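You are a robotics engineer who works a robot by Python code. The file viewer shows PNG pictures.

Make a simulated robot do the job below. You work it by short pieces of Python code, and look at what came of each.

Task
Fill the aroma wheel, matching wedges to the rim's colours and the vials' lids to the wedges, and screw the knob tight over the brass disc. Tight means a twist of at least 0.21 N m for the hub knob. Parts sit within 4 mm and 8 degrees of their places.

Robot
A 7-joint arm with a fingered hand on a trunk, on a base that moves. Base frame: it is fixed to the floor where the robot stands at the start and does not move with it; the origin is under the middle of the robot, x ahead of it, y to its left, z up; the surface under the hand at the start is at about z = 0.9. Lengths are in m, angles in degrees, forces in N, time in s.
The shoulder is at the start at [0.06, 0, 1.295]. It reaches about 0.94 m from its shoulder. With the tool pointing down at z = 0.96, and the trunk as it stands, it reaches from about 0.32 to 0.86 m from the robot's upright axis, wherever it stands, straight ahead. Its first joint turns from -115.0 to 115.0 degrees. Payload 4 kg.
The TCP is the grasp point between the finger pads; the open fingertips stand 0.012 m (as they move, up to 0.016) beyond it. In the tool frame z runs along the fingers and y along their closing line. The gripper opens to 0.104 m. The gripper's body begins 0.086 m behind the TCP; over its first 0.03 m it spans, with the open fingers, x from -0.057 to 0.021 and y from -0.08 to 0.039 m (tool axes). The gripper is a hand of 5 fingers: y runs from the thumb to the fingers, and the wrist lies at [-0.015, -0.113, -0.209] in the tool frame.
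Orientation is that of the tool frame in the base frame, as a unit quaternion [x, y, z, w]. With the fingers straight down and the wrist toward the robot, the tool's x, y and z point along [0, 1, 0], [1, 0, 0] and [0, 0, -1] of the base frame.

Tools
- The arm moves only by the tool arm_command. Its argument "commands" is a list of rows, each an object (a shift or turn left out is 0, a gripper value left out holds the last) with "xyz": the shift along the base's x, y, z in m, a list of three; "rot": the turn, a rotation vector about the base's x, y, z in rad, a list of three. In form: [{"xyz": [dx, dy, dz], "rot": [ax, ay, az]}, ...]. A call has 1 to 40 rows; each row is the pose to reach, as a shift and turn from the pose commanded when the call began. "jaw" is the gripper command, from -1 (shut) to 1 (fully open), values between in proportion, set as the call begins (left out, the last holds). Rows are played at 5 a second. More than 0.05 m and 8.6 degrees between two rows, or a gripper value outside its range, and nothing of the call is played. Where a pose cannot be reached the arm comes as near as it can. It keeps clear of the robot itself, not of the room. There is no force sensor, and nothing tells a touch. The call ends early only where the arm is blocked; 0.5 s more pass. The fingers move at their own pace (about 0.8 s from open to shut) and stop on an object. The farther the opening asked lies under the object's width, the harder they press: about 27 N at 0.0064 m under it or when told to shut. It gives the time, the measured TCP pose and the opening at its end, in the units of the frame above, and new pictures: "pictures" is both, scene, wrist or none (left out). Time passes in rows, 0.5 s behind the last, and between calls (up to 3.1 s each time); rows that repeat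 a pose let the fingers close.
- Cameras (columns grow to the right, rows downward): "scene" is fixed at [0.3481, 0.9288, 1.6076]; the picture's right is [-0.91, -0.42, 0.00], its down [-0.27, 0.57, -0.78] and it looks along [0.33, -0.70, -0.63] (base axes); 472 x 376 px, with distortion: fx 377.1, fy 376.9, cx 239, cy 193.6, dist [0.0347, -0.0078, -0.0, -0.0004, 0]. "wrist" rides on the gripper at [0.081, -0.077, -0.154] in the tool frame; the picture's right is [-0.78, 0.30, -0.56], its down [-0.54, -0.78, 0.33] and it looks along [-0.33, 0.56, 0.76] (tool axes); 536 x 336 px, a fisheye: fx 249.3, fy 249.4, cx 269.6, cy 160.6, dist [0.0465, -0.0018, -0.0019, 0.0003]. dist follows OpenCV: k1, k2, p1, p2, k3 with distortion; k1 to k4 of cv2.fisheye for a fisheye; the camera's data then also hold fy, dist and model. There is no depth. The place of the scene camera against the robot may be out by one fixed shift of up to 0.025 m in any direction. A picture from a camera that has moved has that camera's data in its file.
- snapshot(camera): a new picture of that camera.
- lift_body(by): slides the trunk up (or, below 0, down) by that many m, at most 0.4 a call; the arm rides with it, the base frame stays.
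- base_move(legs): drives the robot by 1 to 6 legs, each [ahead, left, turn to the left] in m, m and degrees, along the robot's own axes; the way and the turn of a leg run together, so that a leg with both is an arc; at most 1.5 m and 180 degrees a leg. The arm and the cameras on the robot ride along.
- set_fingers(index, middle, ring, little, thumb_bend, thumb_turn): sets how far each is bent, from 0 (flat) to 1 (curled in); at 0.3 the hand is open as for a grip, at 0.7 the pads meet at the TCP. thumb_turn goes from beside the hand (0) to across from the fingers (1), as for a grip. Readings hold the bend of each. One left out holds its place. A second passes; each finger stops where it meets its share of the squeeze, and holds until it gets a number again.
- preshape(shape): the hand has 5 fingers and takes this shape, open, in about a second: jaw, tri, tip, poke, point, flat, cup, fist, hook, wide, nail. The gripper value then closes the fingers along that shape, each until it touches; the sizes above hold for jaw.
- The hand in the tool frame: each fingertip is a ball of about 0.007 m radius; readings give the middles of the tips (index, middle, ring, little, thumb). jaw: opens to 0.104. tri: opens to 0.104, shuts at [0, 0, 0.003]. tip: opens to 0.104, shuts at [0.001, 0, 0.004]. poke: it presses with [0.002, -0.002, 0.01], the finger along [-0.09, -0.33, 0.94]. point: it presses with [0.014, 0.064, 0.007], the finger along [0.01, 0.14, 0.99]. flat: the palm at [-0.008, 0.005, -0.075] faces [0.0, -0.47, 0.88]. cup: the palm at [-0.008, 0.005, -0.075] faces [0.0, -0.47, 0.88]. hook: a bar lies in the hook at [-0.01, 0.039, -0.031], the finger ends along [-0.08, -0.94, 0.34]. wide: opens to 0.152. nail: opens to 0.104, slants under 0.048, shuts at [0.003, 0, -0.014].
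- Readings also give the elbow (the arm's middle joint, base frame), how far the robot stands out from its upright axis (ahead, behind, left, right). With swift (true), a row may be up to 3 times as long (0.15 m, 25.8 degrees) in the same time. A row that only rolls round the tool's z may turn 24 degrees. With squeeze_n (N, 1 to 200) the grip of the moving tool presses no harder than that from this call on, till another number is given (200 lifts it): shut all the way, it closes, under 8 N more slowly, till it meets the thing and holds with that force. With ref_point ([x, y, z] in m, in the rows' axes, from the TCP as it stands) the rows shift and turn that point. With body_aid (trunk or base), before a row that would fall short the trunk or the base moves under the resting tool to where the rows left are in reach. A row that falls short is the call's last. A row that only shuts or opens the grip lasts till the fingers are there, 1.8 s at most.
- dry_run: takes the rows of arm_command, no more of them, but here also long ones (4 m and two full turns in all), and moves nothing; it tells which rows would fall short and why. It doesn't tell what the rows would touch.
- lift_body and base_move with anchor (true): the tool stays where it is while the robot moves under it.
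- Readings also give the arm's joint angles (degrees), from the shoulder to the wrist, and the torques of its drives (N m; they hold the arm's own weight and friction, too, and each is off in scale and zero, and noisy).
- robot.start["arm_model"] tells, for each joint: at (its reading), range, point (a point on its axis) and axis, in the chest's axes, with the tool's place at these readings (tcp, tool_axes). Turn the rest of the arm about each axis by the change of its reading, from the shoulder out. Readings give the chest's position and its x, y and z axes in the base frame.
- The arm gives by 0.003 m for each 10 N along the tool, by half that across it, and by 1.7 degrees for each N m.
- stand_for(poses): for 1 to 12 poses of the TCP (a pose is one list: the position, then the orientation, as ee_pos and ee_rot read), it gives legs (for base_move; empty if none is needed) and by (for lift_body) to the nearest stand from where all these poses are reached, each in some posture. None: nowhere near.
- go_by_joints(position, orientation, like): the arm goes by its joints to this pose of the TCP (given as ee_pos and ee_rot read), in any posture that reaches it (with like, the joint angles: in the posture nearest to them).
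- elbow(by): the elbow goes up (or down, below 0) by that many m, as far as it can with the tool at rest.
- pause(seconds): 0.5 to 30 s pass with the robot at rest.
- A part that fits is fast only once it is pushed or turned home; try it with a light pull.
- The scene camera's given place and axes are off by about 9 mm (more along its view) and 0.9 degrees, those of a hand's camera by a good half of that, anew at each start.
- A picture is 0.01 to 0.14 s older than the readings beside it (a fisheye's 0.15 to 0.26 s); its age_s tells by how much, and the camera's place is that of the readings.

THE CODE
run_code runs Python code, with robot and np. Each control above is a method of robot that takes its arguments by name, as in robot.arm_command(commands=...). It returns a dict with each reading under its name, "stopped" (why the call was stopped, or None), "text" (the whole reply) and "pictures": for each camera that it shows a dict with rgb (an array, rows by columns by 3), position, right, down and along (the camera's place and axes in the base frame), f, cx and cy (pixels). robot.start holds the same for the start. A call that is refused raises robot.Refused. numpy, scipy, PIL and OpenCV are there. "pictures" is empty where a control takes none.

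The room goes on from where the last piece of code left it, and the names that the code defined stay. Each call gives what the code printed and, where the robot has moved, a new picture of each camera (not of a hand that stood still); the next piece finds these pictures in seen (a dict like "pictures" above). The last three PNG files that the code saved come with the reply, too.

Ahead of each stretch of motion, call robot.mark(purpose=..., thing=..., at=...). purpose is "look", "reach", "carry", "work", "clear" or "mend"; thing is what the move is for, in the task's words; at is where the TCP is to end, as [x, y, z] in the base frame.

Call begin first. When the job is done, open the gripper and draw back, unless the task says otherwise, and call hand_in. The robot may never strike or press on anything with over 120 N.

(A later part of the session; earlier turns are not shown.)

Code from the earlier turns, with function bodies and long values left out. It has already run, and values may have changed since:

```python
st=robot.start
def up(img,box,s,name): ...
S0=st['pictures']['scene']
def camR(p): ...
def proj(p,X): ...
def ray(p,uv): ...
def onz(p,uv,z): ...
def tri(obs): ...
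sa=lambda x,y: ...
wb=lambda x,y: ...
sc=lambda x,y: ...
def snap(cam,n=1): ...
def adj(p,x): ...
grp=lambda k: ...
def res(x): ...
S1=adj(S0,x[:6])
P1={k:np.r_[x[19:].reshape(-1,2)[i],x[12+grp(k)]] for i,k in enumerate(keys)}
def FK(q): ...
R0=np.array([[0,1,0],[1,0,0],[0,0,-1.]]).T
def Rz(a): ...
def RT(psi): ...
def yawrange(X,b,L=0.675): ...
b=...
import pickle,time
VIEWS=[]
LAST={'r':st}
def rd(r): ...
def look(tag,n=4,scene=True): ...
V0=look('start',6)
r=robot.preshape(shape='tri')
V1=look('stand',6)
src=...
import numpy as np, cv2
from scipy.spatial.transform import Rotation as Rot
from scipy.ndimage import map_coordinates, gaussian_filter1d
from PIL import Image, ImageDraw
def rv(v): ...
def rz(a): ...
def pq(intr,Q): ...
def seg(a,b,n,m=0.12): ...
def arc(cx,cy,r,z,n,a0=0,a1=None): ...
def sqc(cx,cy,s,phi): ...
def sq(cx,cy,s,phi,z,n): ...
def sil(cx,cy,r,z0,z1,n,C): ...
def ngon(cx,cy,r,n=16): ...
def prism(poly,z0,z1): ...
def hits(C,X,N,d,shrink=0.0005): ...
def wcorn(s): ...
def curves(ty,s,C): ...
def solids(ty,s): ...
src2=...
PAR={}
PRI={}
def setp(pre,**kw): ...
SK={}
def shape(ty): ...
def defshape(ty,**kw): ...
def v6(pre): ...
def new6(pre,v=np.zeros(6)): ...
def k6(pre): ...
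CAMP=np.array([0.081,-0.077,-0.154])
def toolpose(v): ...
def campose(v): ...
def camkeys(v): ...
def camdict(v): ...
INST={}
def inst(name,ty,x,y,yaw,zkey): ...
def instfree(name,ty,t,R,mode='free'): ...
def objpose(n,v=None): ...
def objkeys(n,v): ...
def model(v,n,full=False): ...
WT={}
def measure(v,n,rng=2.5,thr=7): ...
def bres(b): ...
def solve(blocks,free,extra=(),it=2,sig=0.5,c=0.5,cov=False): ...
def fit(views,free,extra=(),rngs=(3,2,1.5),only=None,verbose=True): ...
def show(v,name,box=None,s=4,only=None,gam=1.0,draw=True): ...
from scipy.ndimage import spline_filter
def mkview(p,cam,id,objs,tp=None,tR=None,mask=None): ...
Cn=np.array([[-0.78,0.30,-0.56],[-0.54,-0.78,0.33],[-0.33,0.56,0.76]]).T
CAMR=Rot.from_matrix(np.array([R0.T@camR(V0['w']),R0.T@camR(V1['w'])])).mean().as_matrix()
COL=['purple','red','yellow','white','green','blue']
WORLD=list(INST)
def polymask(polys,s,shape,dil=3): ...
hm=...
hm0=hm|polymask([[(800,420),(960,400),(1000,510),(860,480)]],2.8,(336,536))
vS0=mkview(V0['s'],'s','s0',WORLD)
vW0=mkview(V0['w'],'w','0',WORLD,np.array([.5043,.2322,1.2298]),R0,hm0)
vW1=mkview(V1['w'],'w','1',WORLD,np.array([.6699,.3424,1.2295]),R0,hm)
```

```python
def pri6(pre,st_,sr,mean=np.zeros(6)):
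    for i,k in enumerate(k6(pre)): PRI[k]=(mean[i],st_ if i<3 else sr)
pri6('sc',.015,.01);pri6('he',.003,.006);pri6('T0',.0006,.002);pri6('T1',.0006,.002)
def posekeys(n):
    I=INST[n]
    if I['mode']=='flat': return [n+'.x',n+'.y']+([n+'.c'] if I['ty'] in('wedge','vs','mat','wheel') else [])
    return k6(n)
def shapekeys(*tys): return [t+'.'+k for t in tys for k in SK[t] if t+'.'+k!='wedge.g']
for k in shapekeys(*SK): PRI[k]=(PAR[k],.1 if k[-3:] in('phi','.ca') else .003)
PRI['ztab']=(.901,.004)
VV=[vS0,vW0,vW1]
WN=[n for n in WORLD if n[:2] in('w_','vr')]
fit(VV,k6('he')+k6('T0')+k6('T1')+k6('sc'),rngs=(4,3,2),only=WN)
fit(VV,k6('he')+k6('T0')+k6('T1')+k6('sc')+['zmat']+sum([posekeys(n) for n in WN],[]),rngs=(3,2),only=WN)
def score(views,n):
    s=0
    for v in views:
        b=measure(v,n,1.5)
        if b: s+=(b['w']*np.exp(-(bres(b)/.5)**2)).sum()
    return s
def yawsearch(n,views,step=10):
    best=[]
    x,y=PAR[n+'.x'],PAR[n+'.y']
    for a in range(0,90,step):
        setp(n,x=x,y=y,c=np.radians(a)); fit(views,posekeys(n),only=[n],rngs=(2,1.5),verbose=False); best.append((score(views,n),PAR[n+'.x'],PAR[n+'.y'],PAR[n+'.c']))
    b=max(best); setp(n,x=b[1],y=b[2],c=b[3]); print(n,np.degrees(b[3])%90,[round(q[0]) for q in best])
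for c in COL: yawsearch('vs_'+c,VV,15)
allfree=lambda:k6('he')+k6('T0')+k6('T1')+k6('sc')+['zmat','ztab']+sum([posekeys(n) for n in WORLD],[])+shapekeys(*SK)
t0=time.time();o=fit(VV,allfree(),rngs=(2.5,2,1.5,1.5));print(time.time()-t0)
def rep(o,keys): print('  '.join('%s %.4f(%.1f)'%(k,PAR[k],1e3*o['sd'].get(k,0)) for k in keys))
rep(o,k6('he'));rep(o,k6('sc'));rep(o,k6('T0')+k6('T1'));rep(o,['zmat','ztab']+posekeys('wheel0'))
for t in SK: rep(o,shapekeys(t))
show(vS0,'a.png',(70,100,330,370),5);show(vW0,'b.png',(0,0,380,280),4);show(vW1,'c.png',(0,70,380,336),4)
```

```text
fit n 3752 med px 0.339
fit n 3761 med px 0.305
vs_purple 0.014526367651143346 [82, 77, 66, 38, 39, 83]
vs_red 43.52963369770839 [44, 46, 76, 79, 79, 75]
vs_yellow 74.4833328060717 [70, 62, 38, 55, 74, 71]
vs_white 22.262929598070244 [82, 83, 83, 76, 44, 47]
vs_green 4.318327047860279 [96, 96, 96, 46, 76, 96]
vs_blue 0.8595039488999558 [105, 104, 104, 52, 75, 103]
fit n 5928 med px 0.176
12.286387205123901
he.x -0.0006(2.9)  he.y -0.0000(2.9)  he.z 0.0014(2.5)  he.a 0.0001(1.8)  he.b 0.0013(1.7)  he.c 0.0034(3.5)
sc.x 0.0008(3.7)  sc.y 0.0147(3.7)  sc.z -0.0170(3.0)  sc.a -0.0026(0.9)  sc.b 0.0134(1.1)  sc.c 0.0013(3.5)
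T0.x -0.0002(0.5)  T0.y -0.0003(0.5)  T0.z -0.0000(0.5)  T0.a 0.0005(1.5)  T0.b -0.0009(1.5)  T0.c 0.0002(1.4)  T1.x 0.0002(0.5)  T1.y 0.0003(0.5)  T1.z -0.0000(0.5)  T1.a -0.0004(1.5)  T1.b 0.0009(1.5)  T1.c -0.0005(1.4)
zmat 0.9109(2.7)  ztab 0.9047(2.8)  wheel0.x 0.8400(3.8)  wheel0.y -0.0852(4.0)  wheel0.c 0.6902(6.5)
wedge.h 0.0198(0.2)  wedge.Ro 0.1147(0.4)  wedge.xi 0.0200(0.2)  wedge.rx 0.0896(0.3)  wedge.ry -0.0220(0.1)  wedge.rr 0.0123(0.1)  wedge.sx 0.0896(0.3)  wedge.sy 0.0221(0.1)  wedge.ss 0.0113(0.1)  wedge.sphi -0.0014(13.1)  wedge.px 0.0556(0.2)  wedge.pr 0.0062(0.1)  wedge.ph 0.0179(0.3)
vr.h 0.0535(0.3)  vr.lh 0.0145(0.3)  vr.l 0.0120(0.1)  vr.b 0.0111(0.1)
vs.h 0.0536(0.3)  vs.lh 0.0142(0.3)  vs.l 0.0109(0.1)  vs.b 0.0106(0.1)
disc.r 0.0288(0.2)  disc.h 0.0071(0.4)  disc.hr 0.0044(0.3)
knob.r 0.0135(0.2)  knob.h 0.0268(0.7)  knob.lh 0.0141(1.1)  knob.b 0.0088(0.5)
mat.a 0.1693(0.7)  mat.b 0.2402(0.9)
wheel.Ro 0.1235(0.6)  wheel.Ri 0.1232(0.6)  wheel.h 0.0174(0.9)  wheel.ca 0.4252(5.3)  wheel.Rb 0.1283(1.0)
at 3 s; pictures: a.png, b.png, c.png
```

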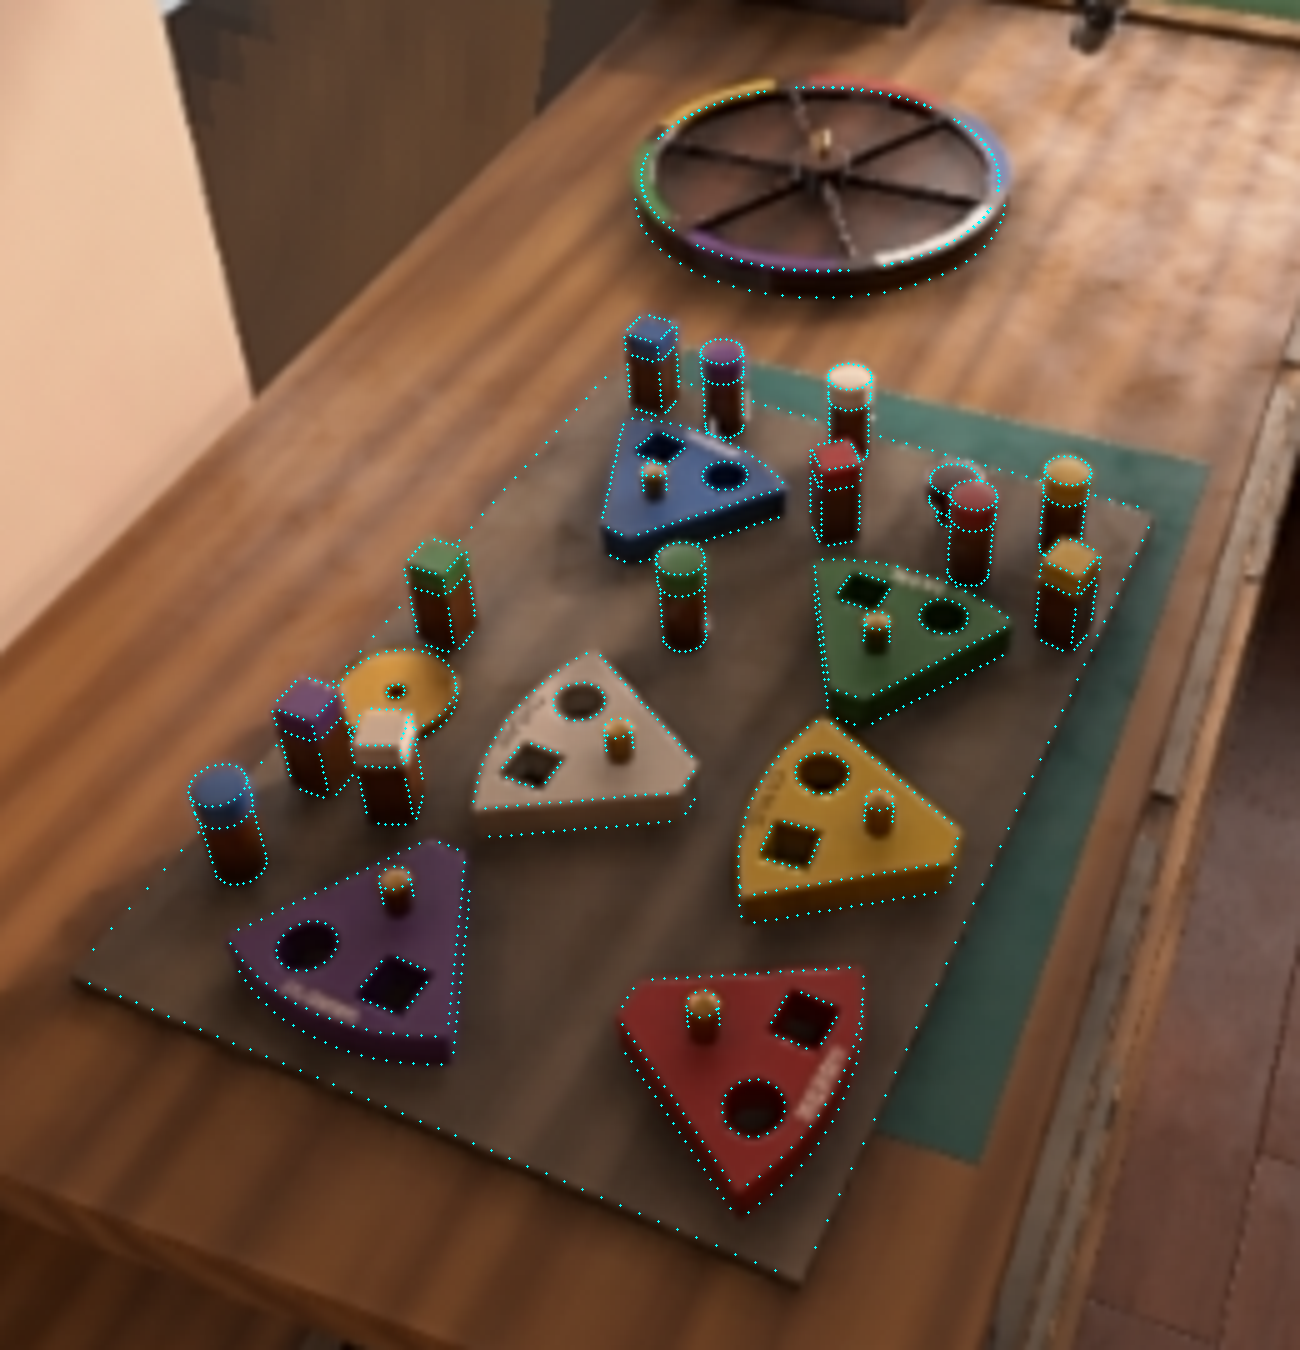

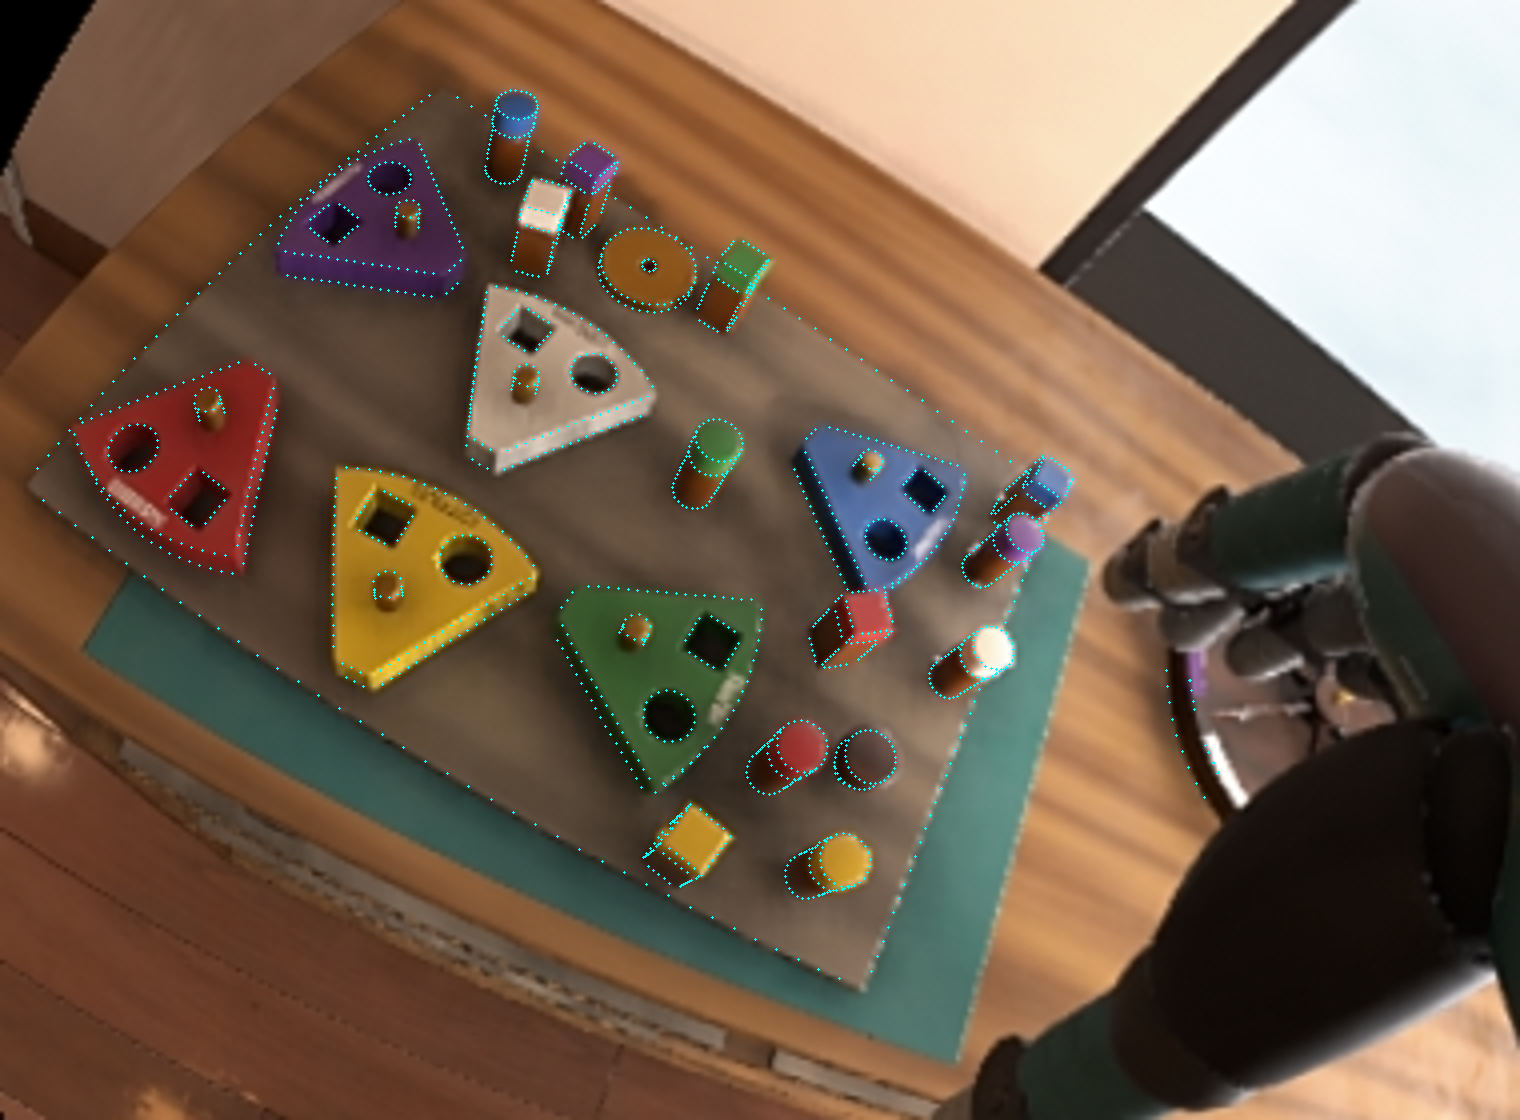

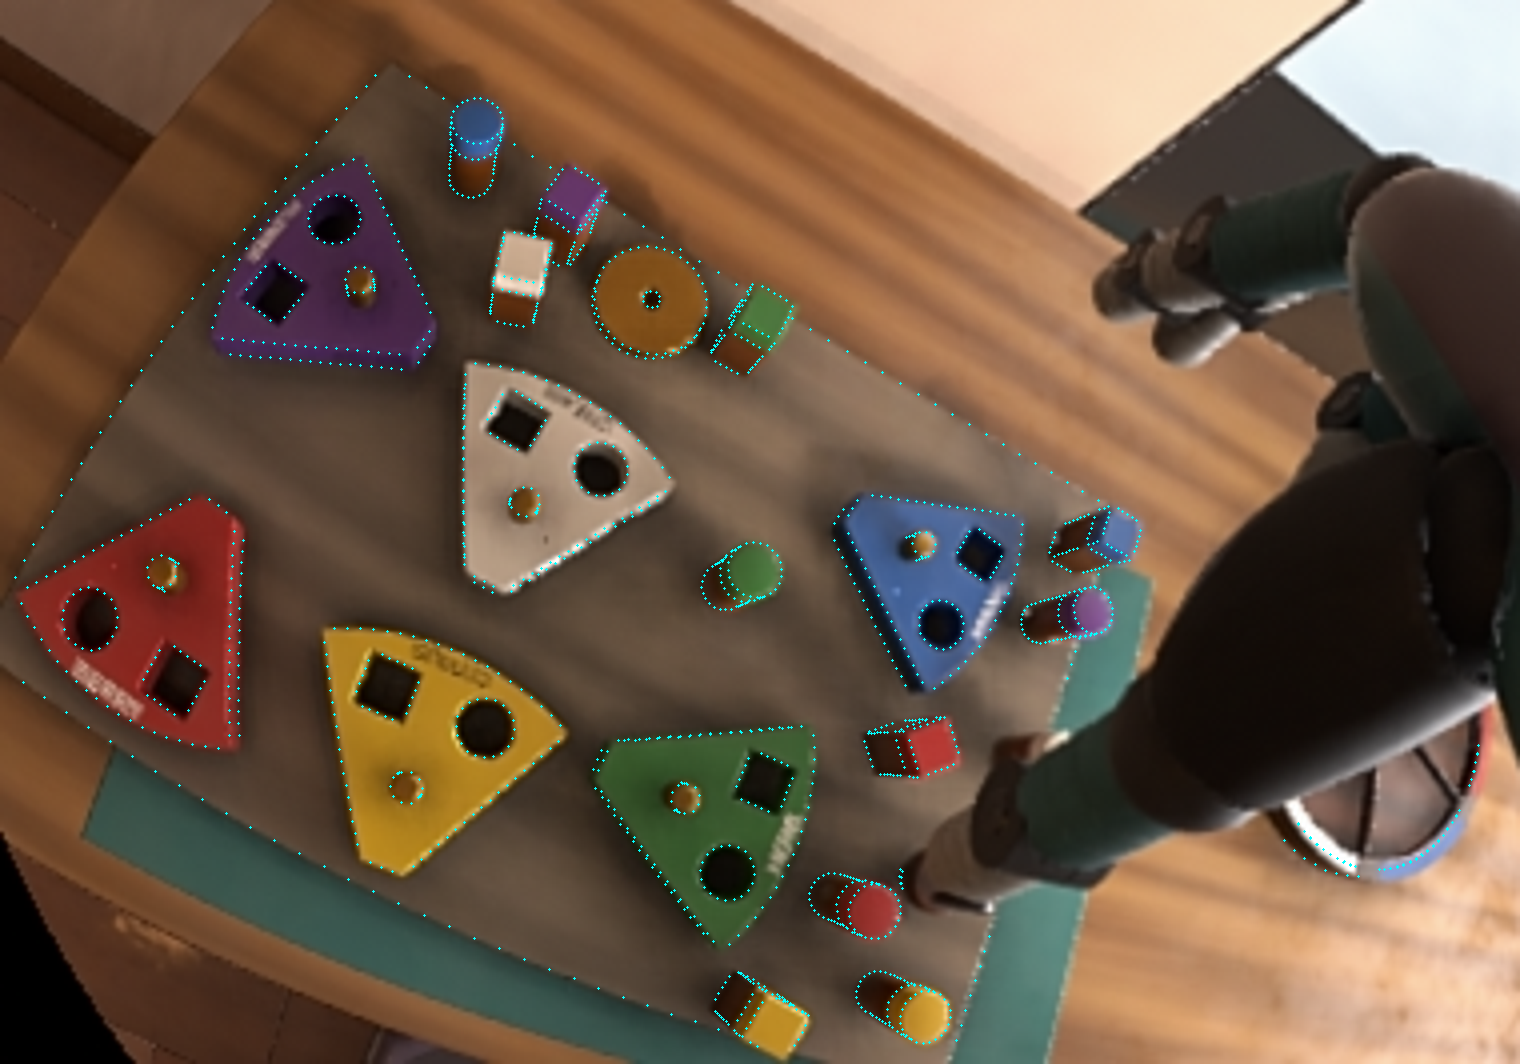

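```python
CMD={'p':np.array([.6699,.3424,1.2295]),'R':R0.copy(),'psi':0.0,'jaw':1.0}
LOG=[]
def smooth_path(pts,psis,rad=0.04,n=400):
    pts=[np.asarray(p,float) for p in pts]; out=[np.r_[pts[0],psis[0]]]; Q=[np.r_[p,s] for p,s in zip(pts,psis)]
    for i in range(1,len(Q)-1):
        la=np.linalg.norm(Q[i][:3]-Q[i-1][:3]);lb=np.linalg.norm(Q[i+1][:3]-Q[i][:3])
        ra=rad[i-1] if hasattr(rad,'__len__') else rad
        fa=min(ra/max(la,1e-9),.5);fb=min(ra/max(lb,1e-9),.5)
        a=Q[i]+(Q[i-1]-Q[i])*fa;b=Q[i]+(Q[i+1]-Q[i])*fb
        for t in np.linspace(0,1,20): out.append((1-t)**2*a+2*t*(1-t)*Q[i]+t*t*b)
    out.append(Q[-1]); return np.array(out)
def timed(path,vmax=0.045,wmax=8.2,v0=0.012,v1=0.006,acc=0.014):
    d=np.maximum(np.linalg.norm(np.diff(path[:,:3],axis=0),axis=1),np.abs(np.diff(path[:,3]))*vmax/wmax)
    s=np.r_[0,np.cumsum(d)];L=s[-1]
    if L<1e-9: return path[-1:]
    for n in range(1,200):
        i=np.arange(n); v=np.minimum(vmax,np.minimum(v0+acc*i,v1+acc*(n-1-i)))
        if v.sum()>=L-1e-9: break
    ss=np.cumsum(v*L/v.sum()); return np.stack([np.interp(ss,s,path[:,k]) for k in range(4)],1)
def rows_of(poses):
    return [{'xyz':(p-CMD['p']).round(6).tolist(),'rot':Rot.from_matrix(R@CMD['R'].T).as_rotvec().round(6).tolist()} for p,R in poses]
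def plan(wps,rad=0.04,tilt=None,**kw):
    # wps: list of (xyz, psi); tilt: rotation vector (base axes) laid over the upright tool at the end
    P=timed(smooth_path([CMD['p']]+[w[0] for w in wps],[CMD['psi']]+[w[1] for w in wps],rad),**kw)
    t0=Rot.from_matrix(CMD['R']@RT(CMD['psi']).T).as_rotvec(); t1=np.zeros(3) if tilt is None else np.asarray(tilt,float)
    n=len(P); return [(q[:3],rv(t0+(t1-t0)*(i+1)/n)@RT(q[3])) for i,q in enumerate(P)],P[-1,3]
def jawof(w): return float(np.clip(w/0.102*2-1,-1,1))
def play(poses,psi,w=None,**kw):
    if w is not None: kw['jaw']=jawof(w); CMD['jaw']=kw['jaw']
    r=robot.arm_command(commands=rows_of(poses),**kw)
    CMD['p']=np.array(poses[-1][0]);CMD['R']=poses[-1][1].copy();CMD['psi']=psi
    LAST['r']=r; e=np.array(r['ee_pos'])-CMD['p']; er=np.degrees(Rot.from_matrix(Rot.from_quat(r['ee_rot']).as_matrix()@CMD['R'].T).as_rotvec())
    LOG.append(dict(p=CMD['p'].copy(),R=CMD['R'].copy(),psi=psi,e=e,er=er,r={k:x for k,x in r.items() if k!='pictures'}))
    print('t %.1f rows %d cmd'%(r['time'],len(poses)),CMD['p'],'psi %.1f'%psi,'err mm',(e*1e3).round(1),'deg',er.round(2),'w',r['gripper_width'],'stopped',r['stopped'])
    if r['stopped'] or np.linalg.norm(e)>.005: print(r['text'])
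    return r
def go(wps,w=None,rad=0.04,tilt=None,kw={},**k):
    poses,psi=plan(wps,rad,tilt,**k); return play(poses,psi,w,**kw)
def dry(wps,rad=0.04,**k):
    poses,psi=plan(wps,rad,**k); r=robot.dry_run(commands=rows_of(poses)); print(len(poses),r['text'])
def pinpos(n):
    t,R=objpose(n); return t+R@[PAR['wedge.px'],0,PAR['wedge.h']]
for c in COL: print(c,pinpos('w_'+c),np.degrees(PAR['w_'+c+'.c']))
py=pinpos('w_yellow')
dry([([py[0],py[1],1.06],7.5),([py[0],py[1],0.985],7.5)])
```

```text
purple [0.7296 0.5602 0.9307] -270.5458650280467
red [0.5825 0.5592 0.9307] -180.43595684718042
yellow [0.5622 0.4328 0.9307] 7.081763169908701
white [0.6882 0.4457 0.9307] 1.8277387130564644
green [0.6102 0.3291 0.9307] -89.48890894316297
blue [0.766  0.2752 0.9307] -97.39674399151927
10 every row is in reach
fingertips at the last pose, as now bent (base frame): [[0.617, 0.448, 0.983], [0.621, 0.43, 0.982], [0.557, 0.406, 1.038], [0.557, 0.395, 1.041], [0.502, 0.424, 0.984]]
at 3 s; pictures: scene, wrist
```

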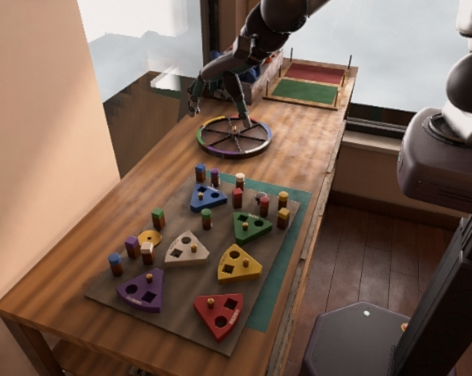

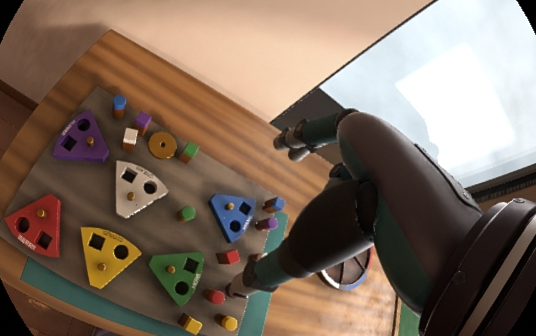

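```python
robot.mark(purpose='reach',thing='yellow wedge',at=[py[0],py[1],0.946])
r=go([([py[0],py[1],1.06],7.1),([py[0],py[1],0.98],7.1)],w=0.036)
print(r['text'])
V2=look('pre yellow',4)
up(V2['w']['img'].astype(np.uint8),(0,0,536,336),2.8,'b.png')
print(V2['w']['position']-CMD['R']@CAMP-CMD['p'], np.degrees(Rot.from_matrix(camR(V2['w'])@CAMR.T@CMD['R'].T).as_rotvec()))
```

```text
t 6.1 rows 10 cmd [0.5622 0.4328 0.98  ] psi 7.1 err mm [-0.3 -1.1  3.3] deg [-0.18  0.31 -0.04] w 0.0366 stopped None
time: 6.1
ee_pos: [0.5619, 0.4317, 0.9833]
ee_rot: [0.662, 0.749, -0.003, -0.001]
gripper_width: 0.0366
shape: tri
bend: [0.56, 0.56, 0.95, 0.96, 0.55, 1.0]
fingertips: [[0.0091, 0.0258, 0.0048], [-0.0088, 0.0242, 0.0035], [-0.0253, -0.0074, -0.0557], [-0.0373, -0.0073, -0.0617], [-0.0008, -0.0261, 0.0033]]
joint angles: [-51.1, 48.5, 1.4, 113.7, -110.1, 27.8, 150.6]
joint torques: [-0.05, -18.31, -0.15, -3.3, -0.23, 0.8, 0.05]
elbow: [0.3888, 0.3129, 1.5277]
joints allow a turn about the tool's z of: [170.0, -360.0]
trunk travel left (down, up): [-0.875, 0.115]
robot x, y, heading: [0.1662, 0.1099, 0.3]
stands out: [0.46, 0.276, 0.352, 0.276]
chest position: [0.1668, 0.1132, 1.2945]
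chest axes: [[1.0, 0.0001, -0.001], [-0.0001, 1.0, -0.0019], [0.001, 0.0019, 1.0]]
[0.0001 0.0006 0.0034] [-0.1254  0.3068 -0.0714]
at 6 s; pictures: scene, wrist, b.png
```

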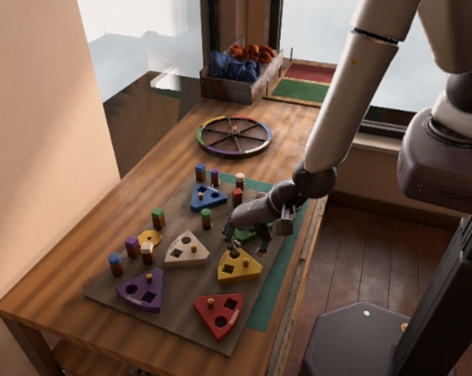

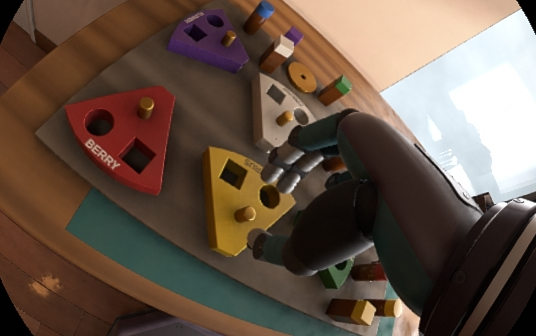

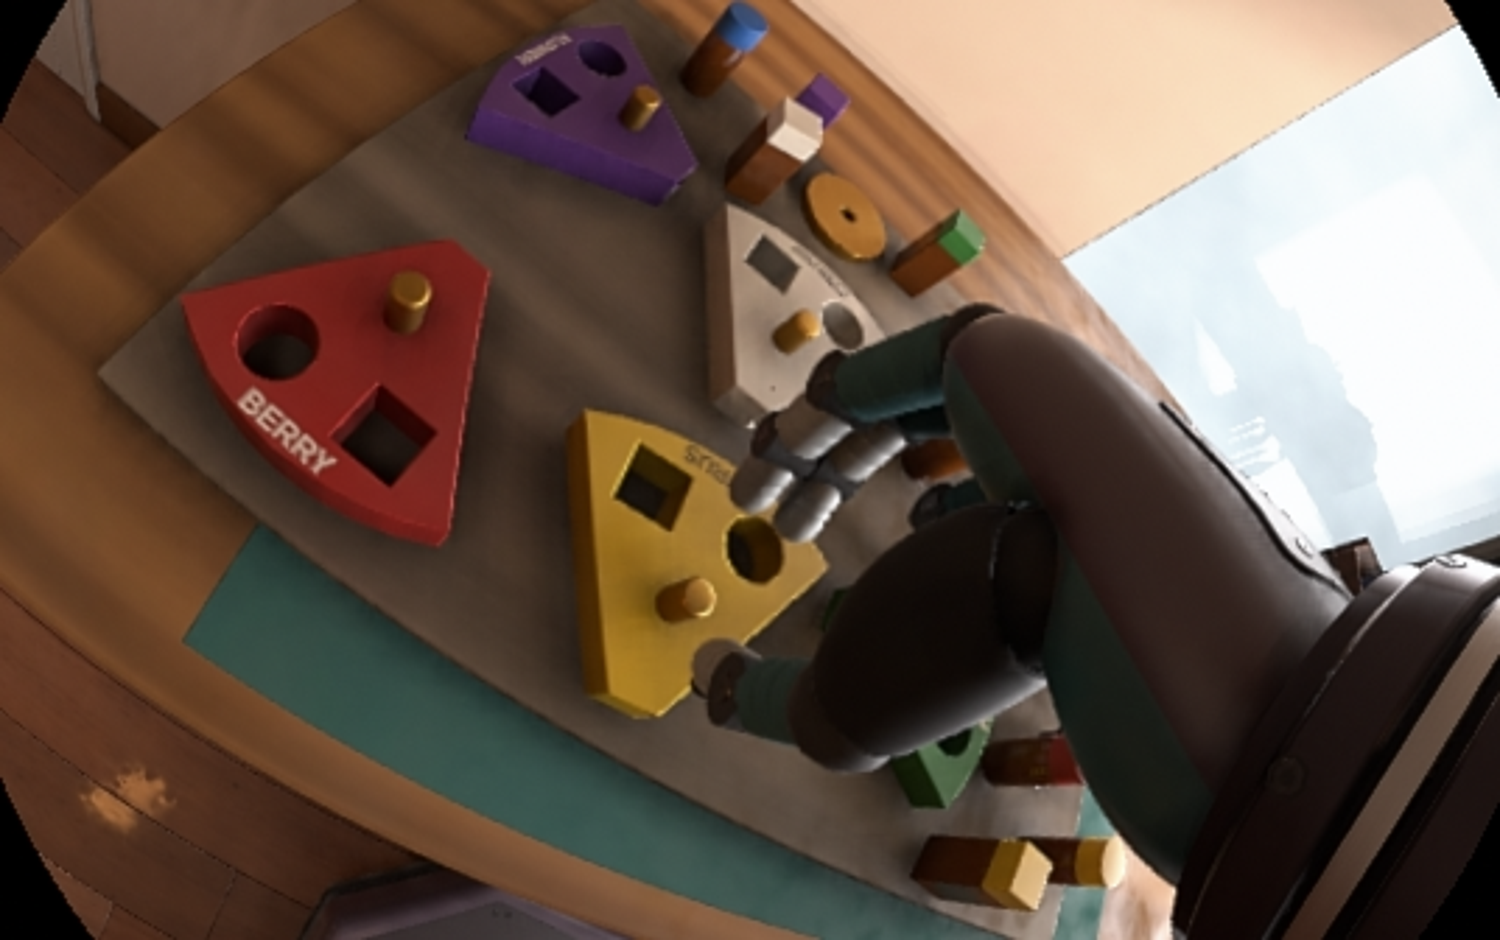

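```python
V2b=look('pre yellow b',4)
print(V2b['w']['position']-V2['w']['position'],np.abs(V2b['w']['img']-V2['w']['img']).mean())
WI={k:V2['w'][k] for k in('f','fy','cx','cy','dist','model')}
def toolpix(X):
    d=v6('he'); return pq(WI,(np.atleast_2d(X)-CAMP-d[:3])@(rv(d[3:])@CAMR))
def handmask(r,dil=2):
    tips=np.array(r['fingertips']); px=toolpix(tips)
    m=polymask([[(805,380),(835,340),(985,295),(1170,395),(1350,585),(1500,540),(1500,940),(1170,940),(1075,765),(1040,690),(885,775),(830,775),(785,730),(795,670),(850,570),(905,525),(915,485),(950,470),(900,445),(840,430)]],2.8,(336,536),0).astype(np.uint8)
    def ln(a,b,w): cv2.line(m,tuple(np.round(np.array(a)*16).astype(int)),tuple(np.round(np.array(b)*16).astype(int)),1,w,shift=4)
    k=np.array([800,420])/2.8; k=k+(px[0]-np.array([757,490])/2.8)*.6
    ln(px[0],k,21);ln(k,(305,135),26);ln(px[1],(318,155),21);ln(px[0],(305,150),18)
    ln(px[4],px[4]+[4,9],22);ln(px[4]+[5,7],(300,255),31)
    return cv2.dilate(m,np.ones((2*dil+1,2*dil+1),np.uint8))>0
def wview(V,id,objs,st_=.0006,sr=.002):
    r=V['r']; w=V['w']; Rc=camR(w)@CAMR.T; Re=Rot.from_quat(r['ee_rot']).as_matrix()
    R=Rot.from_matrix(np.array([Rc,Re])).mean().as_matrix()
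    t=(np.array(r['ee_pos'])+w['position']-R@CAMP)/2
    v=mkview(w,'w',id,objs,t,R,handmask(r)); v['r']=r; pri6('T'+id,st_,sr); return v
vW2=wview(V2b,'2',WORLD)
defshape('wheel',Ro=.1295,Ri=.120,h=.0175,ca=np.radians(24.5),Rb=.1295)
fit([vW2],k6('T2'),rngs=(5,3,2),only=WN)
VV=[vS0,vW0,vW1,vW2]
def tkeys(views): return sum([k6('T'+v['id']) for v in views if v['cam']=='w'],[])
fr=k6('he')+tkeys(VV)+k6('sc')+['zmat']+sum([posekeys(n) for n in WORLD[:-1]],[])+shapekeys('wedge','vr','vs','disc','knob','mat')
o=fit(VV,fr,rngs=(2,1.5,1.5),only=WORLD[:-1])
rep(o,k6('he'));rep(o,k6('sc'));rep(o,tkeys(VV));rep(o,['zmat'])
for t in SK: rep(o,shapekeys(t))
im=show(vW2,None,(0,0,420,336),3.6);d=ImageDraw.Draw(im)
for p in toolpix(V2['r']['fingertips']): q=(p+.5)*3.6; rr=.007/.2*249*3.6; d.ellipse([q[0]-rr,q[1]-rr,q[0]+rr,q[1]+rr],outline=(255,0,0))
cs,_=cv2.findContours(vW2['mask'].astype(np.uint8),cv2.RETR_EXTERNAL,cv2.CHAIN_APPROX_NONE)
for c in cs: d.line([tuple((p[0]+.5)*3.6) for p in c],fill=(0,255,0))
im.save('a.png')
t,R=toolpose(vW2);print(t,pinpos('w_yellow'),R.T@(pinpos('w_yellow')-t))
```

```text
[0. 0. 0.] 0.474654258469557
fit n 654 med px 0.203
fit n 6678 med px 0.179
he.x -0.0015(2.7)  he.y 0.0013(2.7)  he.z -0.0006(2.9)  he.a -0.0010(1.4)  he.b 0.0023(1.3)  he.c 0.0013(3.2)
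sc.x 0.0024(3.3)  sc.y 0.0100(3.0)  sc.z -0.0155(3.2)  sc.a -0.0024(0.9)  sc.b 0.0140(1.1)  sc.c 0.0034(3.1)
T0.x 0.0002(0.5)  T0.y -0.0004(0.5)  T0.z -0.0001(0.4)  T0.a 0.0003(1.3)  T0.b -0.0005(1.3)  T0.c 0.0005(1.2)  T1.x -0.0005(0.5)  T1.y -0.0001(0.5)  T1.z 0.0001(0.4)  T1.a -0.0006(1.3)  T1.b 0.0022(1.4)  T1.c -0.0003(1.2)  T2.x 0.0003(0.5)  T2.y 0.0005(0.5)  T2.z -0.0000(0.5)  T2.a 0.0009(1.3)  T2.b -0.0016(1.3)  T2.c -0.0004(1.2)
zmat 0.9160(3.1)
wedge.h 0.0198(0.1)  wedge.Ro 0.1139(0.3)  wedge.xi 0.0199(0.1)  wedge.rx 0.0891(0.2)  wedge.ry -0.0219(0.1)  wedge.rr 0.0123(0.1)  wedge.sx 0.0890(0.2)  wedge.sy 0.0219(0.1)  wedge.ss 0.0114(0.1)  wedge.sphi -0.0011(10.1)  wedge.px 0.0553(0.2)  wedge.pr 0.0062(0.1)  wedge.ph 0.0174(0.2)
vr.h 0.0533(0.2)  vr.lh 0.0143(0.2)  vr.l 0.0119(0.1)  vr.b 0.0112(0.1)
vs.h 0.0532(0.2)  vs.lh 0.0138(0.2)  vs.l 0.0108(0.1)  vs.b 0.0106(0.1)
disc.r 0.0286(0.1)  disc.h 0.0070(0.3)  disc.hr 0.0043(0.2)
knob.r 0.0135(0.2)  knob.h 0.0266(0.7)  knob.lh 0.0140(1.0)  knob.b 0.0088(0.4)
mat.a 0.1683(0.4)  mat.b 0.2385(0.6)
wheel.Ro 0.1295(0.0)  wheel.Ri 0.1200(0.0)  wheel.h 0.0175(0.0)  wheel.ca 0.4276(0.0)  wheel.Rb 0.1295(0.0)
[0.562  0.4328 0.9832] [0.5633 0.4318 0.9358] [-0.0011  0.0014  0.0474]
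at 6 s; pictures: a.png
```

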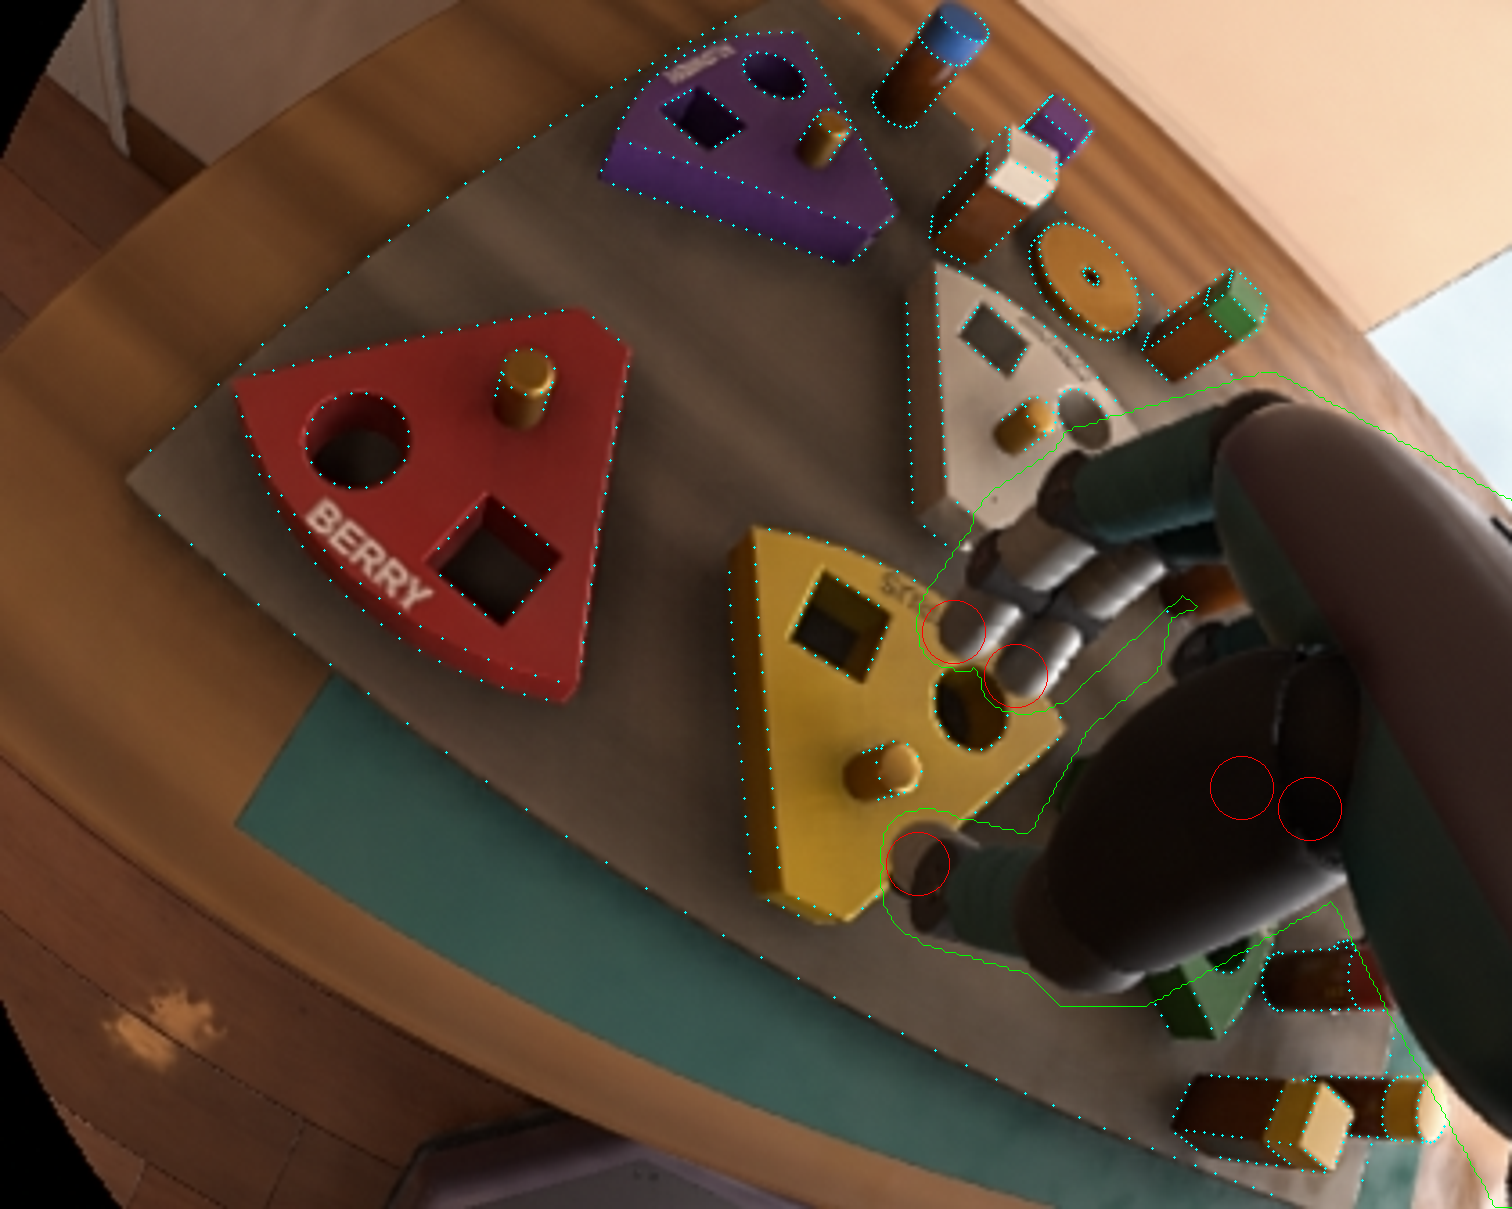

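```python
def tipsw(v,r=None):
    t,R=toolpose(v); return np.array((r or v['r'])['fingertips'])@R.T+t
def showtips(Vs,v,box,s,r=None):
    vs=mkview(Vs['s'],'s','tmp',[]); im=show(vs,None,box,s,gam=.6); d=ImageDraw.Draw(im); cd=camdict(vs)
    for X in tipsw(v,r)[[0,1,4]]:
        q=(proj(cd,X)[0]-box[:2]+.5)*s; rr=.007/np.linalg.norm(X-cd['position'])*377*s; d.ellipse([q[0]-rr,q[1]-rr,q[0]+rr,q[1]+rr],outline=(255,0,0))
    return im
showtips(V2,vW2,(215,215,285,275),18).save('a.png')
a=showtips(V0,vW0,(275,80,360,130),14,st);b_=showtips(V1,vW1,(180,85,265,135),14,V1['r'])
im=Image.new('RGB',(a.width,a.height*2));im.paste(a,(0,0));im.paste(b_,(0,a.height));im.save('b.png')
def showtipsw(v,box,s,r=None):
    im=show(v,None,box,s,gam=.7,draw=False); d=ImageDraw.Draw(im); tp=np.array((r or v['r'])['fingertips'])[[0,1,4]]
    for X,p in zip(tp,toolpix(tp)):
        q=(p-box[:2]+.5)*s; rr=.007/np.linalg.norm(X-CAMP)*249*s; d.ellipse([q[0]-rr,q[1]-rr,q[0]+rr,q[1]+rr],outline=(255,0,0))
    return im
a=showtipsw(vW1,(215,120,325,310),7,V1['r']);b_=showtipsw(vW2,(195,120,305,310),7)
im=Image.new('RGB',(a.width*2,a.height));im.paste(a,(0,0));im.paste(b_,(a.width,0));im.save('c.png')
```

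```text
at 6 s; pictures: a.png, b.png, c.png
```

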